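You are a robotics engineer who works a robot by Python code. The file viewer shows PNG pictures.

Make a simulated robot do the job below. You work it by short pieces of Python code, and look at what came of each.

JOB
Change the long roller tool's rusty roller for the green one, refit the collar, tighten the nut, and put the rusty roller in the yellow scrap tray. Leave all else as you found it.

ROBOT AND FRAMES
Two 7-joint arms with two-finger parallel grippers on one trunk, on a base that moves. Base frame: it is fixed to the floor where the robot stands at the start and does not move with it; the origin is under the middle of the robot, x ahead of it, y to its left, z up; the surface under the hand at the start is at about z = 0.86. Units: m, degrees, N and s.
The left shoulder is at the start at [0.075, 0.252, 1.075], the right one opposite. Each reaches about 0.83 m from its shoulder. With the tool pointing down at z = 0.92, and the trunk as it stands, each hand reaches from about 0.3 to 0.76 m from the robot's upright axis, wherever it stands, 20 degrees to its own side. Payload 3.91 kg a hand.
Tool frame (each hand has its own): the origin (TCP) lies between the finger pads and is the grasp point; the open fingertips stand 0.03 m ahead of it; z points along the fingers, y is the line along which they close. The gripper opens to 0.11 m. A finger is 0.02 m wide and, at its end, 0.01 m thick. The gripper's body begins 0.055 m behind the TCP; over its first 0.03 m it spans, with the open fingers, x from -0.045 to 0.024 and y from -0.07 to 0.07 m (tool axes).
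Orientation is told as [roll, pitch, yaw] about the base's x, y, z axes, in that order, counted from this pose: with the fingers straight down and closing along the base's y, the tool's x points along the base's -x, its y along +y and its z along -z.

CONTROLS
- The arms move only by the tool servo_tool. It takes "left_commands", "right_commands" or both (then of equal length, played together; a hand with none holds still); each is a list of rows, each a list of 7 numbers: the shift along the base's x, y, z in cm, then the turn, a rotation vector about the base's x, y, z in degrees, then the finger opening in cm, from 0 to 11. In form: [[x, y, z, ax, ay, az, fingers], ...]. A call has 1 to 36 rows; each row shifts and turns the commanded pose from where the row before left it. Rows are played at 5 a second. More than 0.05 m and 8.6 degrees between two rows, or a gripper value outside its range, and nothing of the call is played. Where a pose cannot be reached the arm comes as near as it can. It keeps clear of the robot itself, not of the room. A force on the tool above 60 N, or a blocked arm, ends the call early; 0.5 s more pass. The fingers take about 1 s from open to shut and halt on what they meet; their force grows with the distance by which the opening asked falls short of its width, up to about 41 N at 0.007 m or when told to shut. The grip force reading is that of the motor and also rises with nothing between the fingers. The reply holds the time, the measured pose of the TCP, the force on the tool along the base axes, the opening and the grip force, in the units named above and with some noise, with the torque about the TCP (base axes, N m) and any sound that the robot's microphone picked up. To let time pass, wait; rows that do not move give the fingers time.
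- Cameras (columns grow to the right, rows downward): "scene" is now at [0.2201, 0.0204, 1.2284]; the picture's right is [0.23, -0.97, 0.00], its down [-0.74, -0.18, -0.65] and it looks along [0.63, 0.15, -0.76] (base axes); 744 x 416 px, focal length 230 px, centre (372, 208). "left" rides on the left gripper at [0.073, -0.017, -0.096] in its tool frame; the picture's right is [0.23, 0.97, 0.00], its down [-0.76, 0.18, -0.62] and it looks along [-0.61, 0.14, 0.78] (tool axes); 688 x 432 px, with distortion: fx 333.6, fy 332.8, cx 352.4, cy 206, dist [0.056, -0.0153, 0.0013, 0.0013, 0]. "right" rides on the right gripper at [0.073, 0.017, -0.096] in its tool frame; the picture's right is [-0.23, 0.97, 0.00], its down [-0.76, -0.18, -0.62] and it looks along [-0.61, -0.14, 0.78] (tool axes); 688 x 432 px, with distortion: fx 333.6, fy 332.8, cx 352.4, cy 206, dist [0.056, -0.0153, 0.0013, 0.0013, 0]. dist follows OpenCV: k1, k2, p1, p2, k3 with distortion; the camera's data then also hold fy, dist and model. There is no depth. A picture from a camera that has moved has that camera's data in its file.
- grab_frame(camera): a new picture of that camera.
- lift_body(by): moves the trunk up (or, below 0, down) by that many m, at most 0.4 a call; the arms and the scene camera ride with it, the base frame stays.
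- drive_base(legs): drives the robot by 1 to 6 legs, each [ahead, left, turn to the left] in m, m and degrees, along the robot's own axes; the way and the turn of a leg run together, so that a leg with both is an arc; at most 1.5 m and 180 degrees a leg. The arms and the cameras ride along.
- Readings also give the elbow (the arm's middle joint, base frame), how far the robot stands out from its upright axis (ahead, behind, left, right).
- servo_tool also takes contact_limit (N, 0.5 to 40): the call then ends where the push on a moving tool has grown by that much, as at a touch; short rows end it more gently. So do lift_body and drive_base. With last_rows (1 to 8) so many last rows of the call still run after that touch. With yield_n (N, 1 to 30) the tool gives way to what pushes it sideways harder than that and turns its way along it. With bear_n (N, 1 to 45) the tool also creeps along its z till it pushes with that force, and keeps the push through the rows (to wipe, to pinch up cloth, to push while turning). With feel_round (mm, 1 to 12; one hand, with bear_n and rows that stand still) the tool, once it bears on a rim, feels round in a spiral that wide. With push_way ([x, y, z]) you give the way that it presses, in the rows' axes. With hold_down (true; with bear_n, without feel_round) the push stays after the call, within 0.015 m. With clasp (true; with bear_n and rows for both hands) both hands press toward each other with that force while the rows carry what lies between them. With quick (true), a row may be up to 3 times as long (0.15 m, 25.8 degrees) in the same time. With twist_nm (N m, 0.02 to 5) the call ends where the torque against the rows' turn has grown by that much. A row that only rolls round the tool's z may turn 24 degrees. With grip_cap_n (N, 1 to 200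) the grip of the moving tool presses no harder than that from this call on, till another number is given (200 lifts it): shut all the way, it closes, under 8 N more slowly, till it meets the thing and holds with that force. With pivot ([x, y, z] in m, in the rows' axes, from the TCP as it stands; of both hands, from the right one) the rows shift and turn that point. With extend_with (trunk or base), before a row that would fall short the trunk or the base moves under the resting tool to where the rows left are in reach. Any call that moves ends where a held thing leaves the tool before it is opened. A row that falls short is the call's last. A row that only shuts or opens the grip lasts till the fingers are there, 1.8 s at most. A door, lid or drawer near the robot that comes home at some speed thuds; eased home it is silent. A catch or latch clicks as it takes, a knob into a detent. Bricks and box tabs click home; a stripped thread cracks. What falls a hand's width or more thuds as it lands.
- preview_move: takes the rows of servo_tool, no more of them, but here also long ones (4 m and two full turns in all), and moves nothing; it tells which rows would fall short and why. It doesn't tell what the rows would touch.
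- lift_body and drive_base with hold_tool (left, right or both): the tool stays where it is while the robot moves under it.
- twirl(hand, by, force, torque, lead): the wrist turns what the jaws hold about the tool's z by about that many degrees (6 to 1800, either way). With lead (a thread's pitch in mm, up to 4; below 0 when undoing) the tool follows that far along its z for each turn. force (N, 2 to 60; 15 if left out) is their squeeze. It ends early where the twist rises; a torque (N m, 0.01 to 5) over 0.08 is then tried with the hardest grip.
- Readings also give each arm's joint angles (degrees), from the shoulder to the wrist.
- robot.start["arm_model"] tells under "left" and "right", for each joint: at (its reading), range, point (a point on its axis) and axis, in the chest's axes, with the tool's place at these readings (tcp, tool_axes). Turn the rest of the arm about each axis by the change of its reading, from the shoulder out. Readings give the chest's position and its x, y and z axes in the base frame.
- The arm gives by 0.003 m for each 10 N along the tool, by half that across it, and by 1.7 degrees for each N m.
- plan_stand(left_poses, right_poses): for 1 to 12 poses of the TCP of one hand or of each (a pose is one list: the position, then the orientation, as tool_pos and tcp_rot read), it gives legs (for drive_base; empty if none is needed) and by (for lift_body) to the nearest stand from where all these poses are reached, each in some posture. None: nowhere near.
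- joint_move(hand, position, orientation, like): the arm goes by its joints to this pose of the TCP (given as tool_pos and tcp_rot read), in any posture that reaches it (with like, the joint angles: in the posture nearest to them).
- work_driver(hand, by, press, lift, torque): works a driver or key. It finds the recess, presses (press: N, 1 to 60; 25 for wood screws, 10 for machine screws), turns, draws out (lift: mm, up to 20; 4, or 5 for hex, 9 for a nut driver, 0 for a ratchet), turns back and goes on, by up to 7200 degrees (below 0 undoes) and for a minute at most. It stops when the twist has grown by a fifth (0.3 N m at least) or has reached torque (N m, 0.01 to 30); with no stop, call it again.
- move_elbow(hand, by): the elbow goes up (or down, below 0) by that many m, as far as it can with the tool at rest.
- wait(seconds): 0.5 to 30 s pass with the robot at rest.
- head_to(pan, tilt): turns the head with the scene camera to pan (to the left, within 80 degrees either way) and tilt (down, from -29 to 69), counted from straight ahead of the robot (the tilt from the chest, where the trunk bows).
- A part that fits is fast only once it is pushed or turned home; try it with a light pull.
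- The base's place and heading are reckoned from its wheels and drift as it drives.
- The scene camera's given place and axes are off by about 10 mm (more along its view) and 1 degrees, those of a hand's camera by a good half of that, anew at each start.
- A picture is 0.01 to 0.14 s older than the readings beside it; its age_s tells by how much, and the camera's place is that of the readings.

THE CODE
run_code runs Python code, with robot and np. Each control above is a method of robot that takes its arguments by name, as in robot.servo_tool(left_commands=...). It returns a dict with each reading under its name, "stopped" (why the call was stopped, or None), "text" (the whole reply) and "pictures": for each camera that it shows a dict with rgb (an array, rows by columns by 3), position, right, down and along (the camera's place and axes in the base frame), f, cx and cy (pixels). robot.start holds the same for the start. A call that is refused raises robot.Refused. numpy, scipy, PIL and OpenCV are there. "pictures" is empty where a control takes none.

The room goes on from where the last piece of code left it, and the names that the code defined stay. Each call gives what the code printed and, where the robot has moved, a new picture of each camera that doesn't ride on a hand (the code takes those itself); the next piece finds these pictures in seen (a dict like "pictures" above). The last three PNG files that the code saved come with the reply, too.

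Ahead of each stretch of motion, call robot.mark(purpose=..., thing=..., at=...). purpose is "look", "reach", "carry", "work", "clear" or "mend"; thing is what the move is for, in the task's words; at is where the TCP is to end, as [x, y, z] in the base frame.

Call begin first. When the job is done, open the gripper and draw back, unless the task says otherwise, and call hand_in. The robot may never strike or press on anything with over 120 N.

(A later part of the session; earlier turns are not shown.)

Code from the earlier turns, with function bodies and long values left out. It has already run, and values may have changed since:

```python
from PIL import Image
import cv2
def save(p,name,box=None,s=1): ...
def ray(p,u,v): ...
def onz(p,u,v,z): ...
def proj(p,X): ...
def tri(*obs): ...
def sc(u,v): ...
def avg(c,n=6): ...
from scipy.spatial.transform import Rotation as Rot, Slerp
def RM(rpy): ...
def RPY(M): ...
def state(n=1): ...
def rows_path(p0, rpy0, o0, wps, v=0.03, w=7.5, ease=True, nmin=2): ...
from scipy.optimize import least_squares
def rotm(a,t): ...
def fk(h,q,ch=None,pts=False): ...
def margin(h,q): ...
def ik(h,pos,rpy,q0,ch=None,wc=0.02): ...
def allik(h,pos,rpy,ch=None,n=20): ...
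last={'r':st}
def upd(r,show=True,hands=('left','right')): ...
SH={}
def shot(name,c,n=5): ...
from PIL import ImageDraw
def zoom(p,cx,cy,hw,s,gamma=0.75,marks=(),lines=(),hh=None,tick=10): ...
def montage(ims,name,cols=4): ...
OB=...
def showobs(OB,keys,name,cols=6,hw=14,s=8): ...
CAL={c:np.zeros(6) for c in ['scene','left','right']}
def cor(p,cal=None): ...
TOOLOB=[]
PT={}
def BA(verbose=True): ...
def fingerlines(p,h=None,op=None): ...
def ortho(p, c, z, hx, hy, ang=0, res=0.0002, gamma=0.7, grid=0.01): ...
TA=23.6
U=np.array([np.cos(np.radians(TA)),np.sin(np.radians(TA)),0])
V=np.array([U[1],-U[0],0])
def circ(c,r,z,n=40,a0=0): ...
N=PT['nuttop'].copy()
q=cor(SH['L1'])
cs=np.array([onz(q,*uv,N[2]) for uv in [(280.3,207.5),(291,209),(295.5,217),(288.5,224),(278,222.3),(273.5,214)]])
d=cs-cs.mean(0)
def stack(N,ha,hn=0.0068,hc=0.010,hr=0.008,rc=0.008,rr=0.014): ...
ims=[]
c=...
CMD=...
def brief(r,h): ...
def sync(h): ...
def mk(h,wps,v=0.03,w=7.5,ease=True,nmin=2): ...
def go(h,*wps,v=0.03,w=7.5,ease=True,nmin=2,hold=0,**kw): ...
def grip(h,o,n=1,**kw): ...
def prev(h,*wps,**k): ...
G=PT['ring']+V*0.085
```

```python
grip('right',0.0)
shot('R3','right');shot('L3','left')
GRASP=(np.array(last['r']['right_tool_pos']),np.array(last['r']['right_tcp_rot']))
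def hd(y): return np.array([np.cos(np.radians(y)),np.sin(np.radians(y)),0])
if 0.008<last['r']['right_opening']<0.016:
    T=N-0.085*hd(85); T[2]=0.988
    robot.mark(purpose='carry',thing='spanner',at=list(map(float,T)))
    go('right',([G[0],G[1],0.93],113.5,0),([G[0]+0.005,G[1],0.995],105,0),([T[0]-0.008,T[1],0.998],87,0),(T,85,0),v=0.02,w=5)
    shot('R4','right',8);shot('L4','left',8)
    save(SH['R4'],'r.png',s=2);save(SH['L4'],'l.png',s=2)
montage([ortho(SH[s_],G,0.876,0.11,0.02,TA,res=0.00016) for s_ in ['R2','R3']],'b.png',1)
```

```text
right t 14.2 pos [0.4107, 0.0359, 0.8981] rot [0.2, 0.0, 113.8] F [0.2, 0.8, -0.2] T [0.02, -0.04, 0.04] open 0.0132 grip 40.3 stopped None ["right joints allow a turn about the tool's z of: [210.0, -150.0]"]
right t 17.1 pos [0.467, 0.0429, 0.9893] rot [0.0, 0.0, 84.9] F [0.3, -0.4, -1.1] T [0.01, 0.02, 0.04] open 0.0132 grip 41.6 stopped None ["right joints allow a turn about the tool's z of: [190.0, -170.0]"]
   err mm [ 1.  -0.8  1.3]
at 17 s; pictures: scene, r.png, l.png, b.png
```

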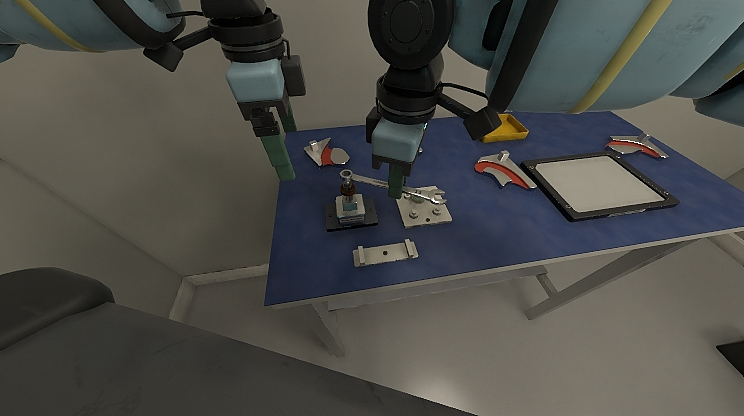

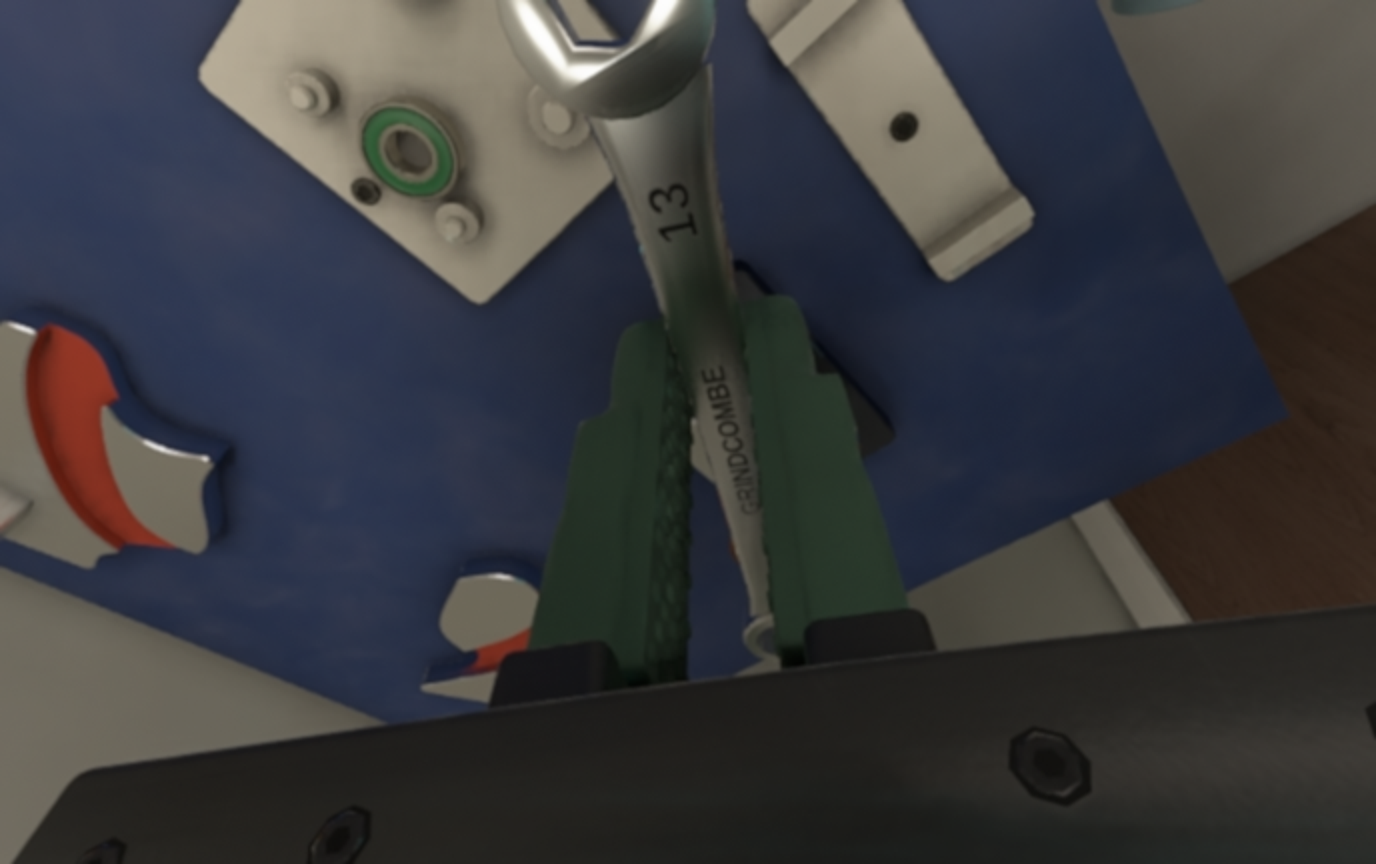

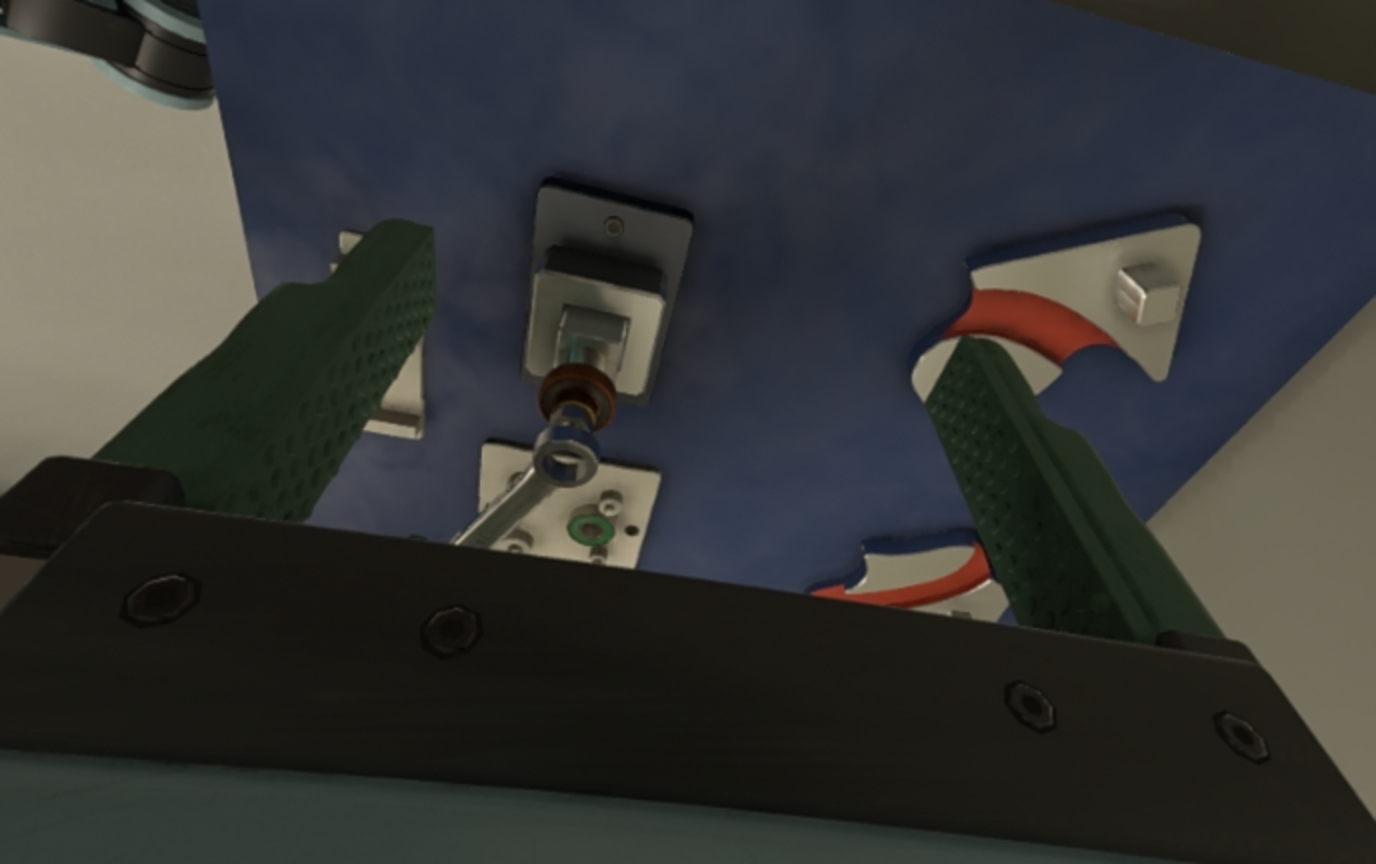

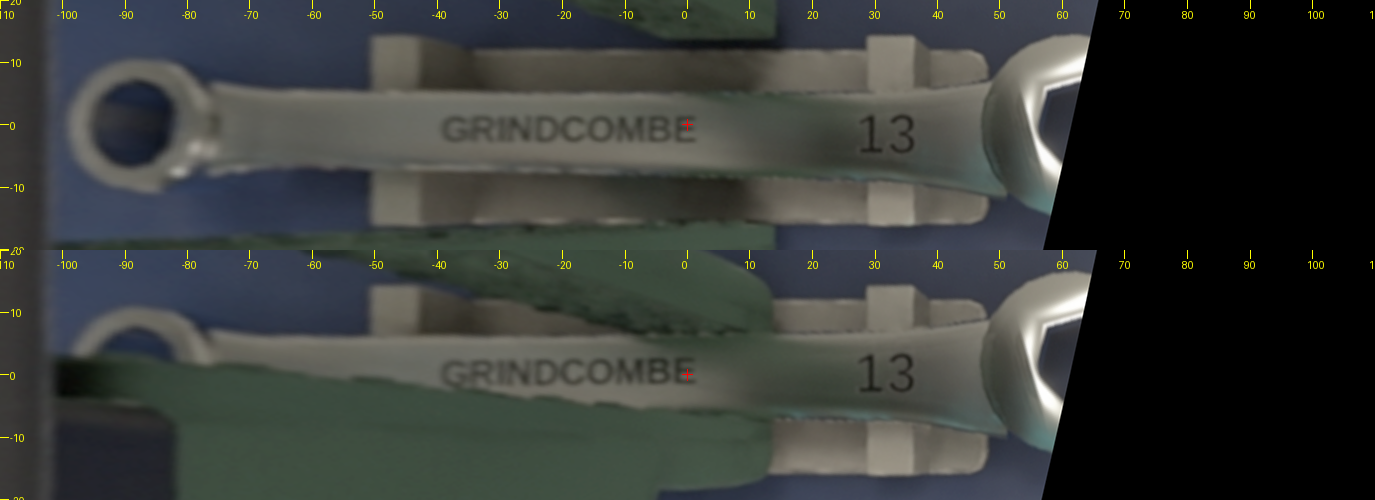

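```python
shot('S4','scene',12)
def orthoc(p,c,z,rs,h=0.016,res=0.00008,ang=0,gamma=0.6,hexa=None):
    im=ortho(p,c,z,h,h,ang,res=res,grid=0.005,gamma=gamma); d=ImageDraw.Draw(im); X=h/res
    for r_ in rs:
        for a in np.arange(0,360,15):
            d.arc([X-r_/res,X-r_/res,X+r_/res,X+r_/res],a,a+6,fill=(0,255,255))
    if hexa is not None:
        d.line([(X-0.0075/res*np.sin(np.radians(a-ang)),X-0.0075/res*np.cos(np.radians(a-ang))) for a in hexa+np.arange(0,361,60)],fill=(255,0,255))
    return im
# ring top centre at grasp, from L3/R2/R1
ims=[orthoc(SH[s_],PT['ring']+0.0001*U,0.8788,[0.0104,0.0069],ang=TA) for s_ in ['R2','R3','L3']]
rg=PT['ring'].copy(); rg[2]=0.8788
RT=RM(GRASP[1]).T@(rg-GRASP[0]); print('ring in tool',RT)
def ringpos(r=None):
    r=r or last['r']; return np.array(r['right_tool_pos'])+RM(r['right_tcp_rot'])@RT
rp=ringpos(); print(rp,rp-N)
ims+=[orthoc(SH[s_],rp,rp[2],[0.0104,0.0069]) for s_ in ['L4','S4','R4']]
ims+=[orthoc(SH[s_],N,N[2]-0.0143,[0.014]) for s_ in ['L4','S4']]+[orthoc(SH['S1'],N,N[2],[],hexa=25)]
montage(ims,'a.png',3)
```

```text
ring in tool [-0.085  -0.0002  0.0193]
[0.4748 0.1275 0.97  ] [ 0.0014 -0.0009  0.0178]
at 17 s; pictures: a.png
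```

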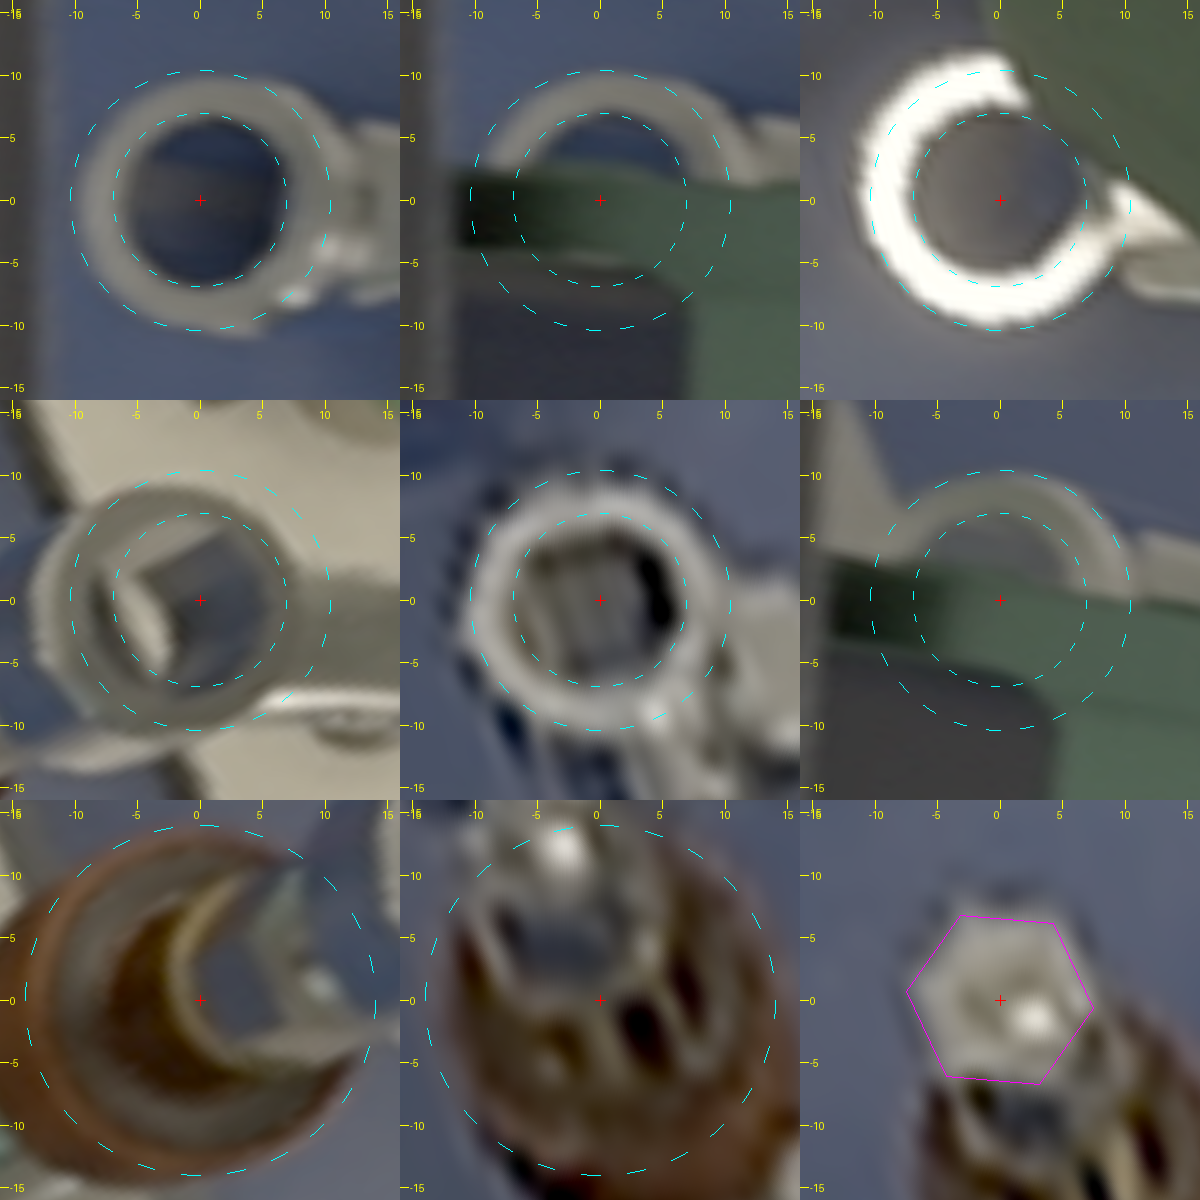

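```python
RT=np.array([-0.0858,-0.0002,0.0203])
def samepose(name,ref,box):
    # camera has not moved: take the reference pose, and report the picture shift of a still region
    a=cv2.cvtColor(SH[name]['rgb'],cv2.COLOR_RGB2GRAY).astype(np.float32)[box[1]:box[3],box[0]:box[2]]
    b=cv2.cvtColor(SH[ref]['rgb'],cv2.COLOR_RGB2GRAY).astype(np.float32)[box[1]:box[3],box[0]:box[2]]
    cc,W=cv2.findTransformECC(b,a,np.eye(2,3,dtype=np.float32),cv2.MOTION_TRANSLATION)
    for k in ['position','right','down','along']: SH[name][k]=SH[ref][k]
    SH[name]['cx']=SH[ref]['cx']+W[0,2];SH[name]['cy']=SH[ref]['cy']+W[1,2]
    print(name,'shift',W[:,2],cc)
T=CMD['right'][0]+[-0.0014,-0.0002,-0.006]
robot.mark(purpose='carry',thing='spanner onto nut',at=[float(T[0]),float(T[1]),0.975])
go('right',(T,85,0),v=0.004)
shot('L5','left',10);shot('S5','scene',10)
samepose('L5','L1',(255,80,355,135));samepose('S5','S0',(315,205,385,235))
print(ringpos()-N)
z=ringpos()[2]
montage([orthoc(SH[s_],N,z,[0.0104,0.0069],res=0.00006) for s_ in ['L5','S5']]+[zoom(SH['L5'],287,208,27,10,gamma=0.55),zoom(SH['L5'],287,208,27,10,gamma=0.55,lines=[proj(cor(SH['L5']),l) for l in [circ(N,.0104,z),circ(N,.0104,z-.008),circ(N,.0075,N[2],6,25)]])],'a.png',2)
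```

```text
right t 18.2 pos [0.4658, 0.042, 0.9819] rot [0.1, 0.0, 85.0] F [-0.4, 0.5, -0.8] T [-0.01, 0.03, 0.01] open 0.0132 grip 40.8 stopped None ["right joints allow a turn about the tool's z of: [190.0, -170.0]"]
   err mm [ 1.2 -1.5 -0.1]
L5 shift [-0.095  -0.3439] 0.9068633787399749
S5 shift [-0.0268  0.0479] 0.9840983146234018
[ 0.0001 -0.001   0.0094]
at 18 s; pictures: scene, a.png
```

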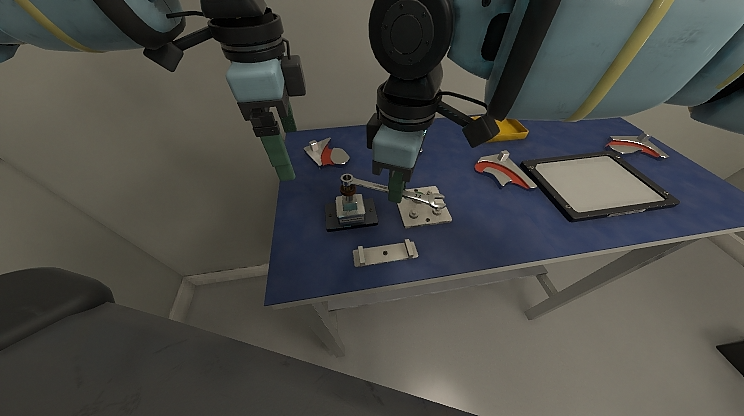

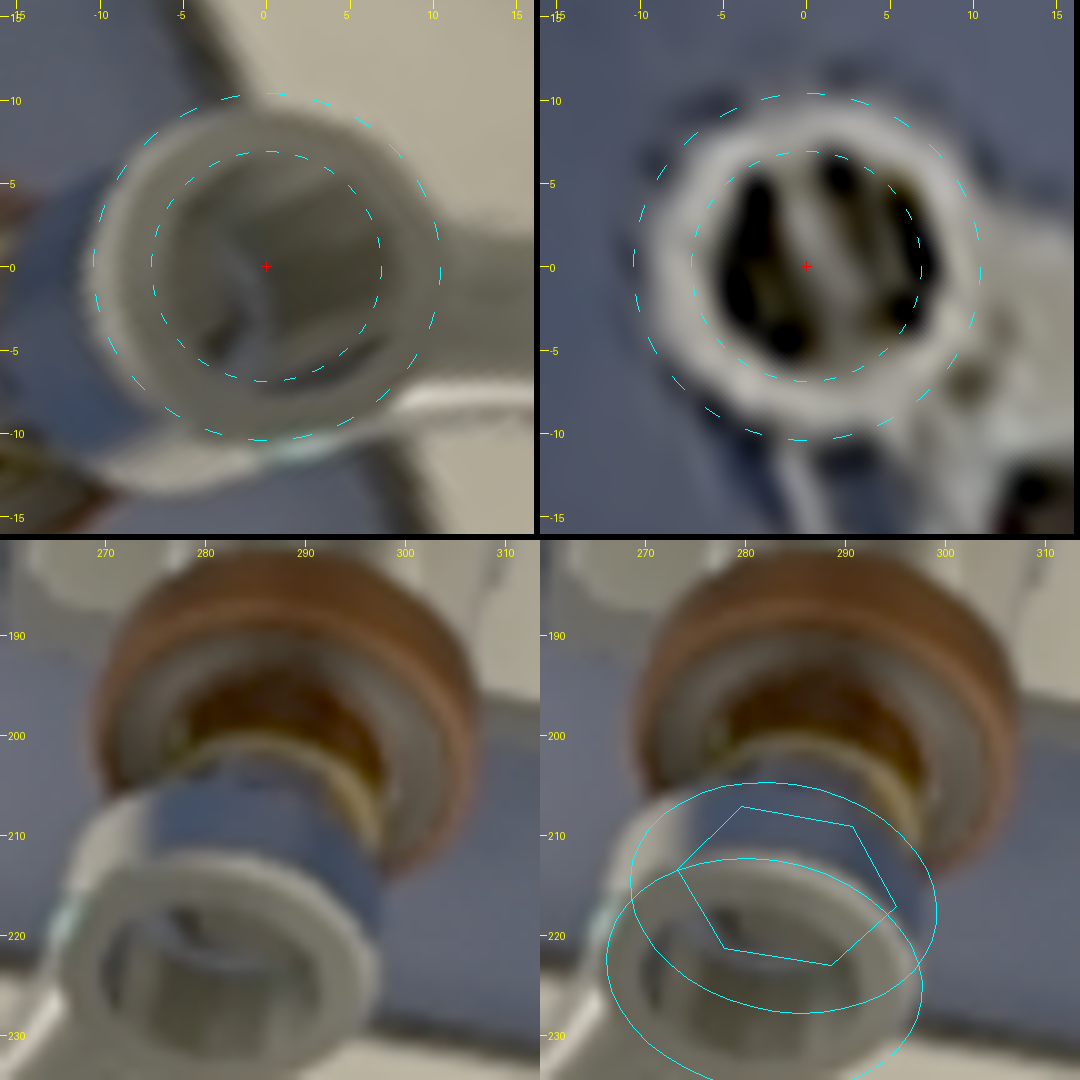

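```python
T=CMD['right'][0]+[0.0002,0.0008,0]
go('right',(T+[0,0,-0.0005],85,0),(T+[0,0,-0.007],85,0),v=0.001,ease=False,contact_limit=3)
def ringview(k):
    shot('L'+k,'left',8);shot('S'+k,'scene',8);shot('R'+k,'right',4)
    samepose('L'+k,'L1',(255,80,355,135));samepose('S'+k,'S0',(315,205,385,235))
    print('ring-N',(ringpos()-N)*1000); z=ringpos()[2]
    montage([orthoc(SH[s_+k],N,z,[0.0104,0.0069],res=0.00006) for s_ in ['L','S']]+[zoom(SH['L'+k],287,200,45,6,gamma=0.55),zoom(SH['R'+k],375,300,45,6,gamma=0.55,lines=[proj(cor(SH['R'+k]),circ(ringpos(),.0104,z))])],'a.png',2)
ringview('6')
```

```text
right t 20.2 pos [0.4646, 0.0425, 0.9755] rot [0.1, -0.4, 84.9] F [0.8, -0.2, 1.5] T [0.12, -0.01, 0.02] open 0.0132 grip 40.7 stopped None ["right joints allow a turn about the tool's z of: [190.0, -170.0]"]
   err mm [-0.2 -1.8  0.5]
L6 shift [-0.0036 -0.3305] 0.9096635197180717
S6 shift [ 0.0064 -0.036 ] 0.9862085394293914
ring-N [-0.9763 -0.3311  3.5725]
at 20 s; pictures: scene, a.png
```

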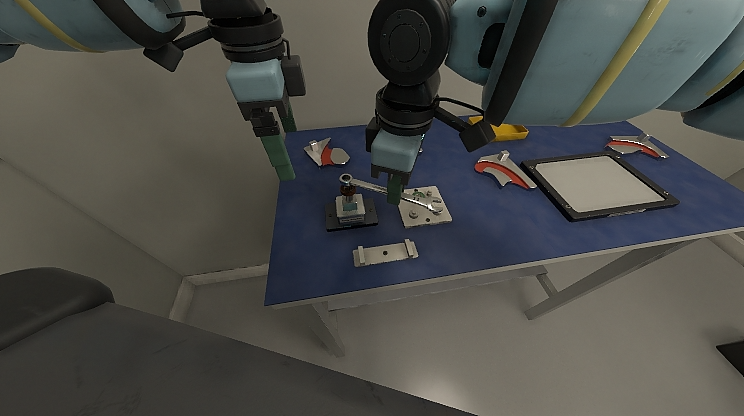

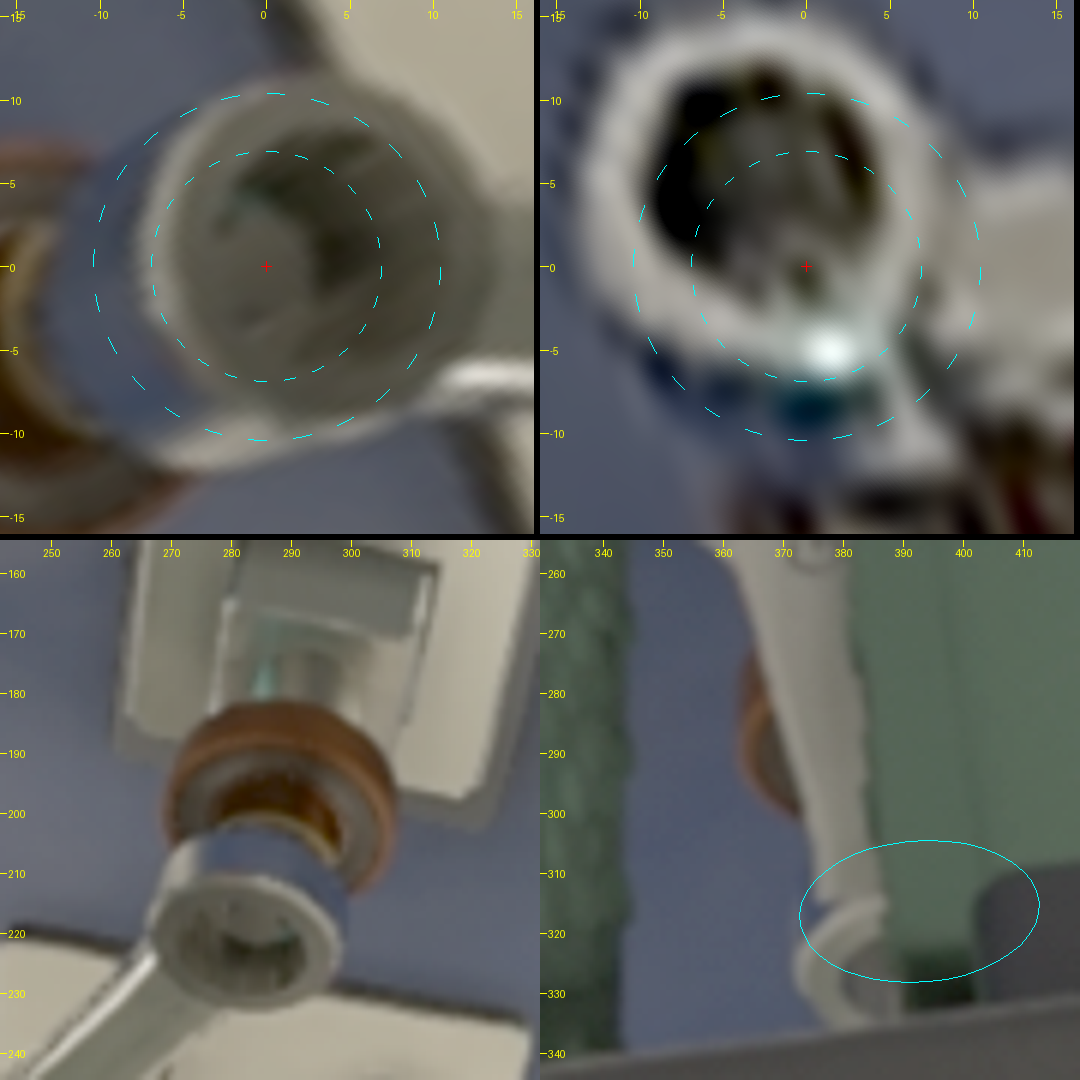

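```python
robot.mark(purpose='work',thing='spanner onto nut',at=[0.4655,0.0412,0.975])
T=CMD['right'][0]+[0.0009,-0.0014,0]
go('right',(T,85,0),v=0.0006,ease=False,hold=3)
ringview('7')
```

```text
right t 21.5 pos [0.4656, 0.0417, 0.9757] rot [0.1, -0.1, 84.8] F [0.4, 0.3, -1.5] T [0.02, 0.03, -0.02] open 0.0132 grip 40.7 stopped None ["right joints allow a turn about the tool's z of: [190.0, -170.0]"]
   err mm [-0.1 -1.2  0.7]
L7 shift [-0.2226 -0.3289] 0.9007805899212394
S7 shift [-0.0289  0.0431] 0.9827341470573381
ring-N [ 0.1636 -1.2488  3.3228]
at 22 s; pictures: scene, a.png
```

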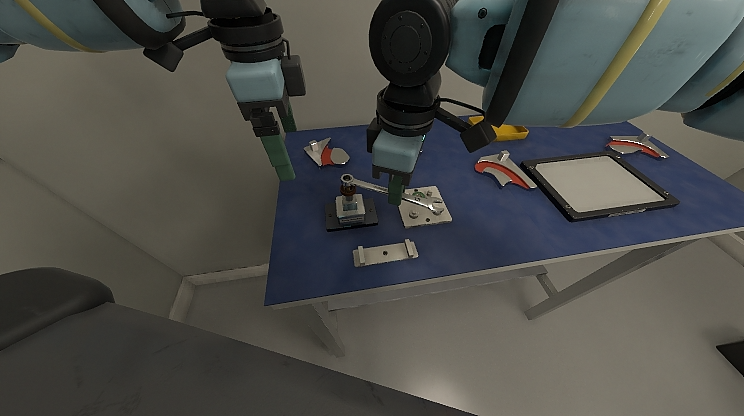

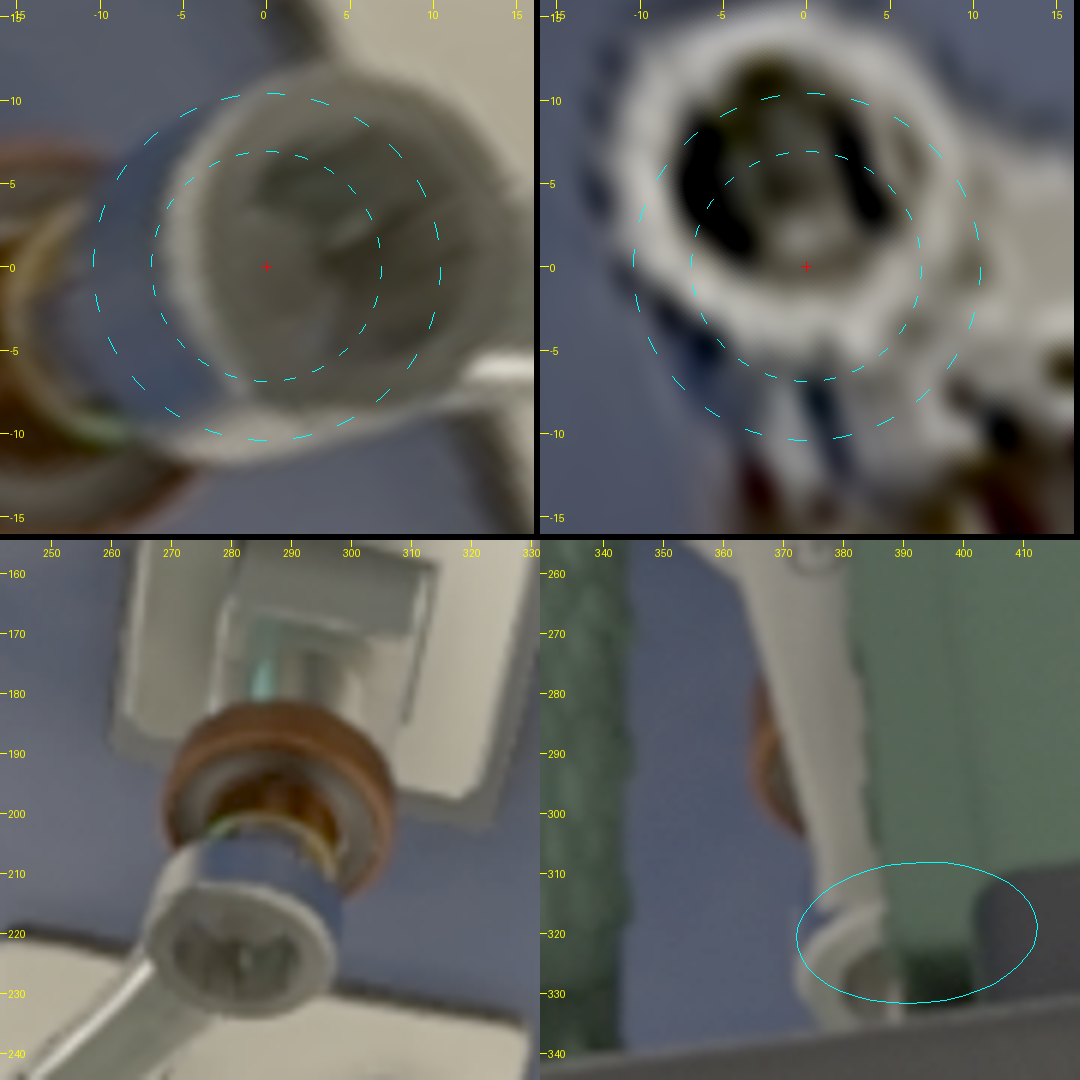

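```python
for k,p in SH.items():
    h=p['cam']
    if h=='scene' or k in('L5','L6','L7'): continue
    M=RM(p[h+'_rpy']); A=np.stack([p['right'],p['down'],p['along']],1)
    print(k,(M.T@(p['position']-p[h+'_pos'])*1000).round(1),Rot.from_matrix(M.T@A).as_euler('xyz',degrees=True).round(2))
for i in range(5):
    p=robot.grab_frame(camera='right')['pictures']['right']; print(p['position'],p['along'],p['age_s'])
```

```text
L0 [ 73.4 -17.3 -95.7] [-38.55  -0.06  76.85]
R0 [ 71.   15.2 -96.3] [-38.42  -0.03 103.07]
R1 [ 73.6  17.4 -97.3] [-38.51  -0.04 103.09]
L1 [ 70.7 -15.8 -95.1] [-38.49  -0.05  77.02]
R1b [ 73.6  17.2 -97.3] [-38.48   0.11 103.15]
L1h [ 70.7 -15.8 -95.1] [-38.49  -0.05  77.02]
R1h [ 73.6  17.2 -97.3] [-38.48   0.11 103.15]
R2 [ 73.   17.  -95.7] [-38.66   0.16 103.03]
L2 [ 70.9 -16.1 -95. ] [-38.63  -0.07  76.84]
R3 [ 72.8  17.4 -95.7] [-38.69   0.03 103.22]
L3 [ 70.9 -16.1 -95. ] [-38.64  -0.07  76.84]
R4 [ 72.8  17.7 -97. ] [-38.66   0.06 103.15]
L4 [ 70.9 -16.1 -94.9] [-38.64  -0.06  76.85]
R6 [ 70.7  16.7 -97.3] [-38.36  -0.03 103.15]
R7 [ 72.1  16.9 -95.3] [-38.57   0.03 103.03]
[ 0.4424 -0.0288  1.0709] [ 0.1934  0.5938 -0.7811] 0.039
[ 0.4424 -0.0288  1.0709] [ 0.1934  0.5938 -0.7811] 0.039
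[ 0.4424 -0.0288  1.0709] [ 0.1934  0.5938 -0.7811] 0.039
[ 0.4424 -0.0288  1.0709] [ 0.1934  0.5938 -0.7811] 0.039
[ 0.4424 -0.0288  1.0709] [ 0.1934  0.5938 -0.7811] 0.039
at 22 s; pictures: none, as the robot has not moved
```

```python
def blob(p,uv,rad,dark=True):
    g=cv2.cvtColor(p['rgb'],cv2.COLOR_RGB2GRAY).astype(float); u,v=uv
    for it in range(4):
        Y,X=np.mgrid[:g.shape[0],:g.shape[1]]; D=np.hypot(X-u,Y-v); m=D<rad
        bg=np.median(g[(D>rad-1.5)&m]); lo=np.percentile(g[m],10); w=np.clip(((bg*0.7+lo*0.3)-g)/((bg-lo)*0.3),0,1)*m
        u,v=(w*X).sum()/w.sum(),(w*Y).sum()/w.sum()
    return np.array([u,v])
def viatool(p):
    h=p['cam'];M=RM(p[h+'_rpy']);q=dict(p)
    q['position']=p[h+'_pos']+M@np.array([0.0728,0.017 if h=='right' else -0.017,-0.096])
    A=M@Rot.from_euler('xyz',[-38.55,0,103.1 if h=='right' else 76.9],degrees=True).as_matrix(); q['right'],q['down'],q['along']=A.T; return q
for k in ['R1','R4','R6','R7']:
    p=SH[k]; a=proj(cor(p),PT['pholeF'])[0]; b=proj(cor(viatool(p)),PT['pholeF'])[0]; m=blob(p,a,12)
    print(k,m,'given',(a-m).round(2),'via tool',(b-m).round(2))
p=SH['R2']; m=np.array([168.5,251.2]); print(proj(cor(p),PT['bholeR'])[0]-m,proj(cor(viatool(p)),PT['bholeR'])[0]-m)
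```

```text
R1 [112.7278  16.1191] given [-3.33 -0.04] via tool [-5.42 -1.65]
R4 [186.1746  91.9747] given [-4.41  1.82] via tool [-3.54  2.76]
R6 [173.9795  98.5342] given [-5.19  2.23] via tool [-5.14  5.21]
R7 [175.9341 102.4761] given [-5.27  2.17] via tool [-3.81  3.13]
[-3.5288 -0.3454] [-2.0729 -0.6323]
at 22 s; pictures: none, as the robot has not moved
```

```python
MNT={h:(np.array([0.073,0.017*s,-0.096]),Rot.from_euler('xyz',[-38.55,0,90+13.1*s],degrees=True).as_matrix()) for h,s in [('left',-1),('right',1)]}
def toolof(p,h):
    A=np.stack([p['right'],p['down'],p['along']],1);U_,_,Vt=np.linalg.svd(A);A=U_@Vt
    M=A@MNT[h][1].T; return np.array(p['position'])-M@MNT[h][0],RPY(M)
def true(h): return toolof(robot.grab_frame(camera=h)['pictures'][h],h)
for k,p in SH.items():
    if p['cam']!='scene':
        h=p['cam']; p[h+'_pos'],p[h+'_rpy']=toolof(p,h)
def shot(name,c,n=5):
    p=avg(c,n); r=last['r']
    for h in ['left','right']:
        p[h+'_pos'],p[h+'_rpy']=true(h);p[h+'_open']=r[h+'_opening']
    p['cam']=c; SH[name]=p; return p
for k in ['R2','R3','R4','R6','R7']: print(k,SH[k]['right_pos'],SH[k]['right_rpy'])
OB['bholeR']['R2']=(168.5,251.2); OB['pholeF']['R4']=(182.5,95); OB['pegA']['R2']=(80,65.3); OB['pegA']['R4']=(278,59.5)
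OB['pegC']['R4']=(226,115);OB['pc4']['R4']=(240,151.3);OB['tc1']['R4']=(645,206.3);OB['pc3']['R2']=(203.5,109)
OB['pegD']={'R4':(150.3,49),'R0':(480.5,168.5),'S0':(429,192)}
OB['rackhole']={'R4':(451.5,63),'S4':(384.7,252.7)}
OB['green']={'R4':(203.7,76),'R1':(143.7,13),'L1':(295,265.3),'S0':(417.9,195.7)}
OB['pc2']={'R4':(99.5,36.5),'R0':(468.5,188.7),'S0':(435.5,185.7)}
OB['tip1']['R4']=(210.5,344)
sub={k:{s:uv for s,uv in OB[k].items() if s in('R2','R4') or k in('pegD','rackhole','green','pc2')} for k in OB}
showobs(sub,list(sub),'a.png',hw=18,s=6)
```

```text
R2 [0.4104 0.036  0.8978] [  0.2331  -0.1456 113.6658]
R3 [0.4104 0.0362 0.898 ] [  0.2004  -0.1391 113.6773]
R4 [0.4663 0.0434 0.9904] [ 0.0343 -0.1213 84.8473]
R6 [0.4651 0.0444 0.9765] [ 0.1156 -0.2076 84.8547]
R7 [0.4657 0.0426 0.975 ] [ 0.1302 -0.1242 84.8656]
at 22 s; pictures: a.png
```

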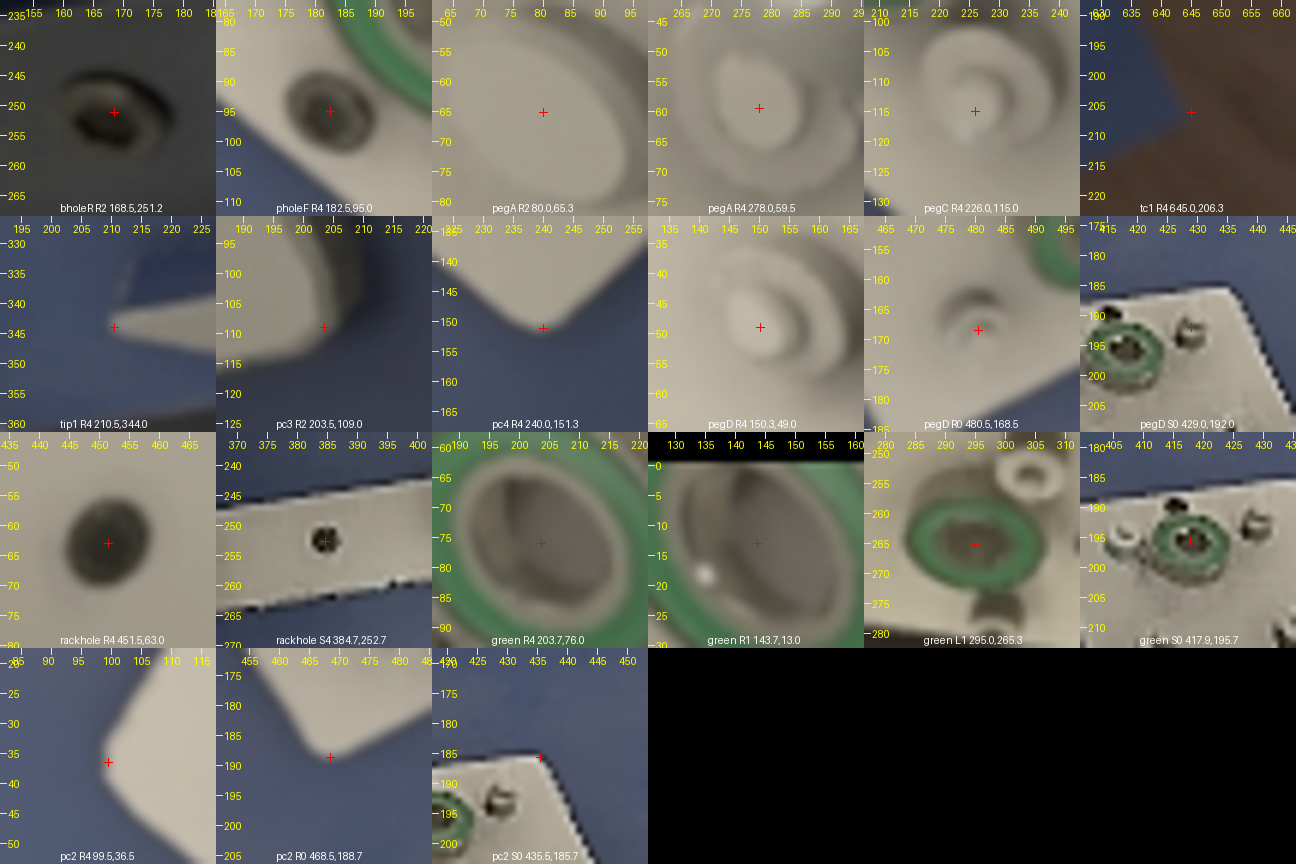

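```python
OB['bholeR'].pop('R2'); OB['pegA']['R2']=(79.3,65.5);OB['pegA']['R4']=(277.7,58.5);OB['pegC']['R4']=(225.6,115.8);OB['tc1']['R4']=(645,206.8)
OB['tip1']['R4']=(209.5,343.7);OB['pc3']['R2']=(202,110);OB['pc4']['R4']=(239.5,152);OB['pegD']={'R4':(149.3,48.7),'R0':(480.3,169.3),'S0':(429.6,191.2)}
OB['green']={'R4':(203.3,76),'R1':(144.5,12.3),'L1':(295.1,265.3),'S0':(417.9,195.7)}; OB['pholeF']['R4']=(182.5,95.3);OB['pc2']={'R4':(98.7,36.7),'R0':(468.3,189),'S0':(435.6,185.3)}
import inspect
SIG=[0.0001,0.025]
def BA(verbose=True):
    ks=[k for k in OB if len(OB[k])>=2]; cams=list(CAL)
    shots=sorted({s for k in ks for s in OB[k]}|{t[0] for t in TOOLOB})
    X0=np.array([tri(*[(cor(SH[s]),*uv) for s,uv in OB[k].items()])[0] for k in ks])
    x0=np.r_[np.concatenate([CAL[c] for c in cams]),X0.ravel(),np.zeros(6*len(shots))]
    n=18+3*len(ks)
    def f(x,det=False):
        cal={c:x[6*i:6*i+6] for i,c in enumerate(cams)}; X=x[18:n].reshape(-1,3); res=[];D={}
        for j,s in enumerate(shots):
            dx=x[n+6*j:n+6*j+6]; c=SH[s]['cam']
            q=cor(SH[s],{c:cal[c]+dx})
            idx=[i for i,k in enumerate(ks) if s in OB[k]]
            if idx:
                e=proj(q,X[idx])-np.array([OB[ks[i]][s] for i in idx]); res.append(e.ravel()/0.4)
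                for i,ee in zip(idx,e): D[(ks[i],s)]=ee
            for m,(s2,h,pt,uv,sg) in enumerate(TOOLOB):
                if s2==s:
                    e=proj(cor(SH[s],cal),SH[s][h+'_pos']+RM(SH[s][h+'_rpy'])@np.array(pt))[0]-uv; res.append(e/sg); D[('tool%d'%m,s)]=e
            res.append(dx/np.r_[[SIG[0]]*3,[np.radians(SIG[1])]*3])
        for c in cams:
            k=1 if c=='scene' else .65
            res.append(cal[c]/np.r_[[0.008*k,0.008*k,0.014*k],[np.radians(0.9*k)]*3])
        return D if det else np.concatenate(res)
    s=least_squares(f,x0,x_scale=0.001,loss='soft_l1',f_scale=2)
    C=np.sqrt(np.diag(np.linalg.inv(s.jac.T@s.jac)))
    for i,c in enumerate(cams):
        CAL[c]=s.x[6*i:6*i+6]; print(c,(CAL[c][:3]*1000).round(1),np.degrees(CAL[c][3:]).round(2),'+-',(C[6*i:6*i+3]*1000).round(1),np.degrees(C[6*i+3:6*i+6]).round(2))
    D=f(s.x,True)
    for i,k in enumerate(ks):
        PT[k]=s.x[18+3*i:21+3*i]
        if verbose: print(k,PT[k],(C[18+3*i:21+3*i]*1000).round(1),{sh:round(float(np.linalg.norm(D[(k,sh)])),1) for sh in OB[k]})
    if verbose: print([(k[1],D[k].round(1).tolist()) for k in D if k[0].startswith('tool')])
    print('cost',s.cost)
BA(); N=PT['nuttop'].copy()
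# ring top centre in the tool at the grasp
rg=PT['ring'].copy()
GRASP=(SH['R3']['right_pos'],SH['R3']['right_rpy'])
RT0=RM(GRASP[1]).T@(rg+0.0004*U-GRASP[0]); print(RT0)
PIV=np.array([0,0,RT0[2]+0.004])
def ringT(phi,dz=0): return PIV+Rot.from_euler('y',-phi,degrees=True).apply(RT0+[0,0,dz]-PIV)
def ringline(p,phi,r_):
    a=np.linspace(0,2*np.pi,50); X=RT0+np.stack([r_*np.cos(a),r_*np.sin(a),0*a],1)
    X=PIV+Rot.from_euler('y',-phi,degrees=True).apply(X-PIV)
    return proj(cor(p),p['right_pos']+X@RM(p['right_rpy']).T)
for k in ['6','7']:
    for c in 'LS':
        for f_ in ['right_pos','right_rpy']: SH[c+k][f_]=SH['R'+k][f_]
ims=[]
for k,ph,c in [('R3',0,(385,320)),('R4',0,(385,320)),('R6',3.6,(385,320)),('R7',3.8,(385,320)),('L6',3.6,(283,220)),('L7',3.8,(283,220))]:
    p=SH[k]; ims.append(zoom(p,*c,22,10,gamma=0.6,lines=[ringline(p,ph,.0102),ringline(p,ph,.0068)])); print(k,(p['right_pos']+RM(p['right_rpy'])@ringT(ph,0.008)-N)*1000)
montage(ims,'a.png',3)
```

```text
scene [ 1.4  7.3 -0.7] [-1.43 -0.62 -0.39] +- [1.8 1.7 1.3] [0.21 0.22 0.12]
left [ 1.1 -0.5  0.5] [ 0.16 -0.2   0.01] +- [0.6 0.5 0.5] [0.12 0.13 0.09]
right [-4.3 -5.7 10.9] [0.9  0.77 0.06] +- [0.4 0.4 0.4] [0.11 0.1  0.1 ]
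ring [0.3767 0.1137 0.8794] [0.3 0.4 0.6] {'S0': 0.5, 'R1': 0.6, 'L1': 0.4}
bholeR [0.4887 0.0906 0.8714] [0.5 0.8 1.3] {'S0': 0.2, 'R0': 0.3, 'R1': 0.2}
bholeL [0.4577 0.164  0.8697] [0.4 0.5 1.2] {'S0': 0.3, 'L1': 0.1}
pholeN [ 0.4953 -0.0204  0.8649] [0.5 0.4 0.8] {'S0': 0.2, 'R0': 0.0, 'L1': 0.1}
pholeF [0.568  0.0119 0.8651] [0.4 0.4 0.8] {'S0': 0.2, 'R1': 0.2, 'L1': 0.2, 'R4': 0.2}
pegA [0.5001 0.0085 0.875 ] [0.3 0.3 0.6] {'S0': 0.5, 'R0': 0.4, 'R1': 0.9, 'L1': 0.8, 'R2': 0.8, 'R4': 0.5}
pegB [ 0.5202 -0.0354  0.8727] [1.3 0.6 2.2] {'S0': 0.2, 'R0': 0.1}
pegC [0.5443 0.0277 0.8762] [0.4 0.4 0.8] {'S0': 0.2, 'R1': 0.7, 'L1': 0.2, 'R4': 1.1}
tc1 [0.2762 0.2041 0.8615] [0.7 1.  1.1] {'S0': 0.3, 'R1': 0.6, 'R4': 0.3}
tc2 [0.7152 0.3977 0.8572] [1.3 0.8 1.2] {'S0': 0.1, 'L0': 0.2, 'R1': 0.1}
knob [0.6438 0.2773 0.8905] [0.8 0.5 0.8] {'S0': 0.1, 'L0': 0.5, 'L1': 0.1, 'R1': 0.2}
tip1 [0.7012 0.2565 0.87  ] [0.9 0.6 0.9] {'S0': 0.3, 'L0': 0.6, 'L1': 0.3, 'R1': 0.3, 'R4': 0.3}
pc3 [0.47   0.0203 0.8651] [0.3 0.3 0.7] {'S0': 0.6, 'R0': 0.4, 'R1': 0.1, 'L1': 0.5, 'R2': 0.4}
pc4 [0.5557 0.058  0.8634] [0.4 0.5 0.8] {'S0': 0.3, 'R1': 0.2, 'L1': 0.4, 'R4': 0.2}
nuttop [0.4737 0.1285 0.9535] [0.3 0.4 0.5] {'S0': 0.5, 'R1': 0.3, 'L1': 0.2}
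pegD [ 0.5659 -0.0165  0.8708] [1.1 0.4 1.7] {'R4': 0.3, 'R0': 0.8, 'S0': 0.3}
rackhole [0.4062 0.0445 0.8641] [0.3 0.5 1.3] {'R4': 0.0, 'S4': 0.0}
green [0.546  0.0045 0.8715] [0.4 0.4 0.8] {'R4': 0.4, 'R1': 0.5, 'L1': 0.2, 'S0': 0.5}
pc2 [ 0.5891 -0.0292  0.8686] [1.3 0.5 1.8] {'R4': 0.3, 'R0': 1.1, 'S0': 0.4}
[('L1', [2.1, 0.3]), ('L1', [2.1, -0.4]), ('L1', [-0.8, -0.4]), ('L1', [-1.9, 1.2]), ('R1', [1.1, 0.1]), ('R1', [2.0, 1.6]), ('R1', [-0.0, 0.3]), ('R1', [-0.2, 2.0])]
cost 54.28955410228009
[-0.0845 -0.0008  0.0188]
R3 [-96.657  -14.5723 -82.1184]
R4 [ 1.0209 -0.9401 10.2836]
R6 [-0.2397  0.2274  1.8093]
R7 [ 0.2857 -1.6397  0.4699]
L6 [-0.2397  0.2274  1.8093]
L7 [ 0.2857 -1.6397  0.4699]
at 22 s; pictures: a.png
```

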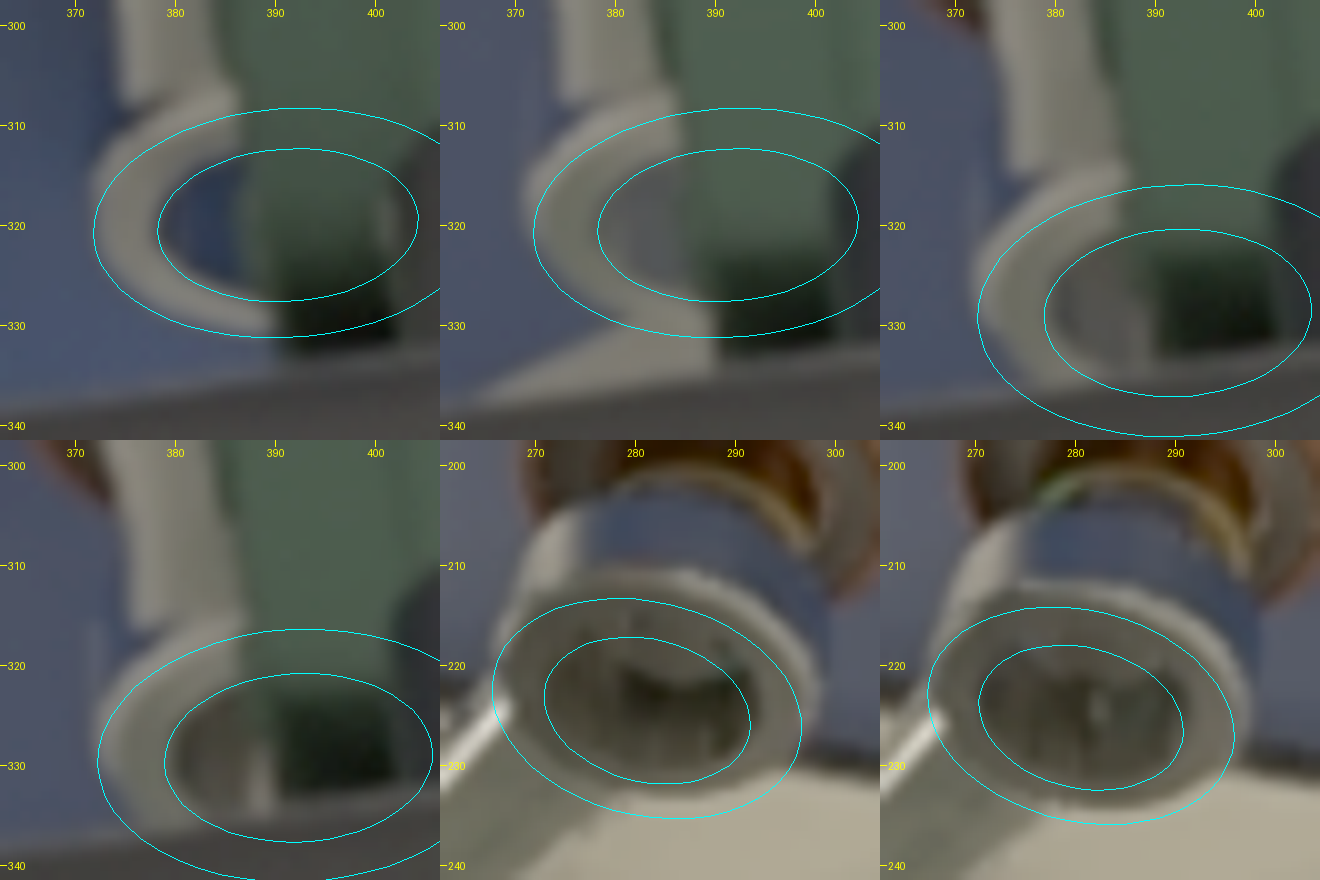

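```python
SIG[:]=[0.0003,0.08]; BA(False); N=PT['nuttop'].copy(); print(N)
RT0=np.array([-0.0845,-0.0006,0.0198]); PIV=np.array([0,0,RT0[2]+0.004])
ims=[]
for k,c in [('R1',(253,273)),('R6',(380,305)),('R7',(380,305)),('L1',(285,208)),('L6',(285,208)),('L7',(285,208))]:
    p=SH[k]; ls=[proj(cor(p),l) for l in [circ(N,.014,N[2]-.0145),circ(N,.014,N[2]-.0225),circ(N,.008,N[2]-.0065),circ(N,.0075,N[2],6,25)]]
    if k[1]!='1':
        ph=3.3 if k[1]=='6' else 4.0; ls+=[ringline(p,ph,.0102)]; print(k,(p['right_pos']+RM(p['right_rpy'])@ringT(ph,0.008)-N)*1000)
    ims.append(zoom(p,*c,32,7,gamma=0.55,lines=ls,hh=36))
montage(ims,'a.png',3)
```

```text
scene [ 0.4  7.5 -0. ] [-1.43 -0.49 -0.3 ] +- [1.9 1.9 1.4] [0.24 0.25 0.16]
left [ 1.  -0.7  1.3] [ 0.12 -0.19  0.12] +- [0.6 0.5 0.6] [0.17 0.19 0.13]
right [-3.7 -5.1 11.5] [1.09 0.61 0.18] +- [0.5 0.4 0.5] [0.14 0.15 0.13]
cost 39.90258085835188
[0.4738 0.1285 0.953 ]
R6 [-0.5018  0.1932  0.8876]
R7 [ 0.0235 -1.6894  0.2864]
L6 [-0.5018  0.1932  0.8876]
L7 [ 0.0235 -1.6894  0.2864]
at 22 s; pictures: a.png
```

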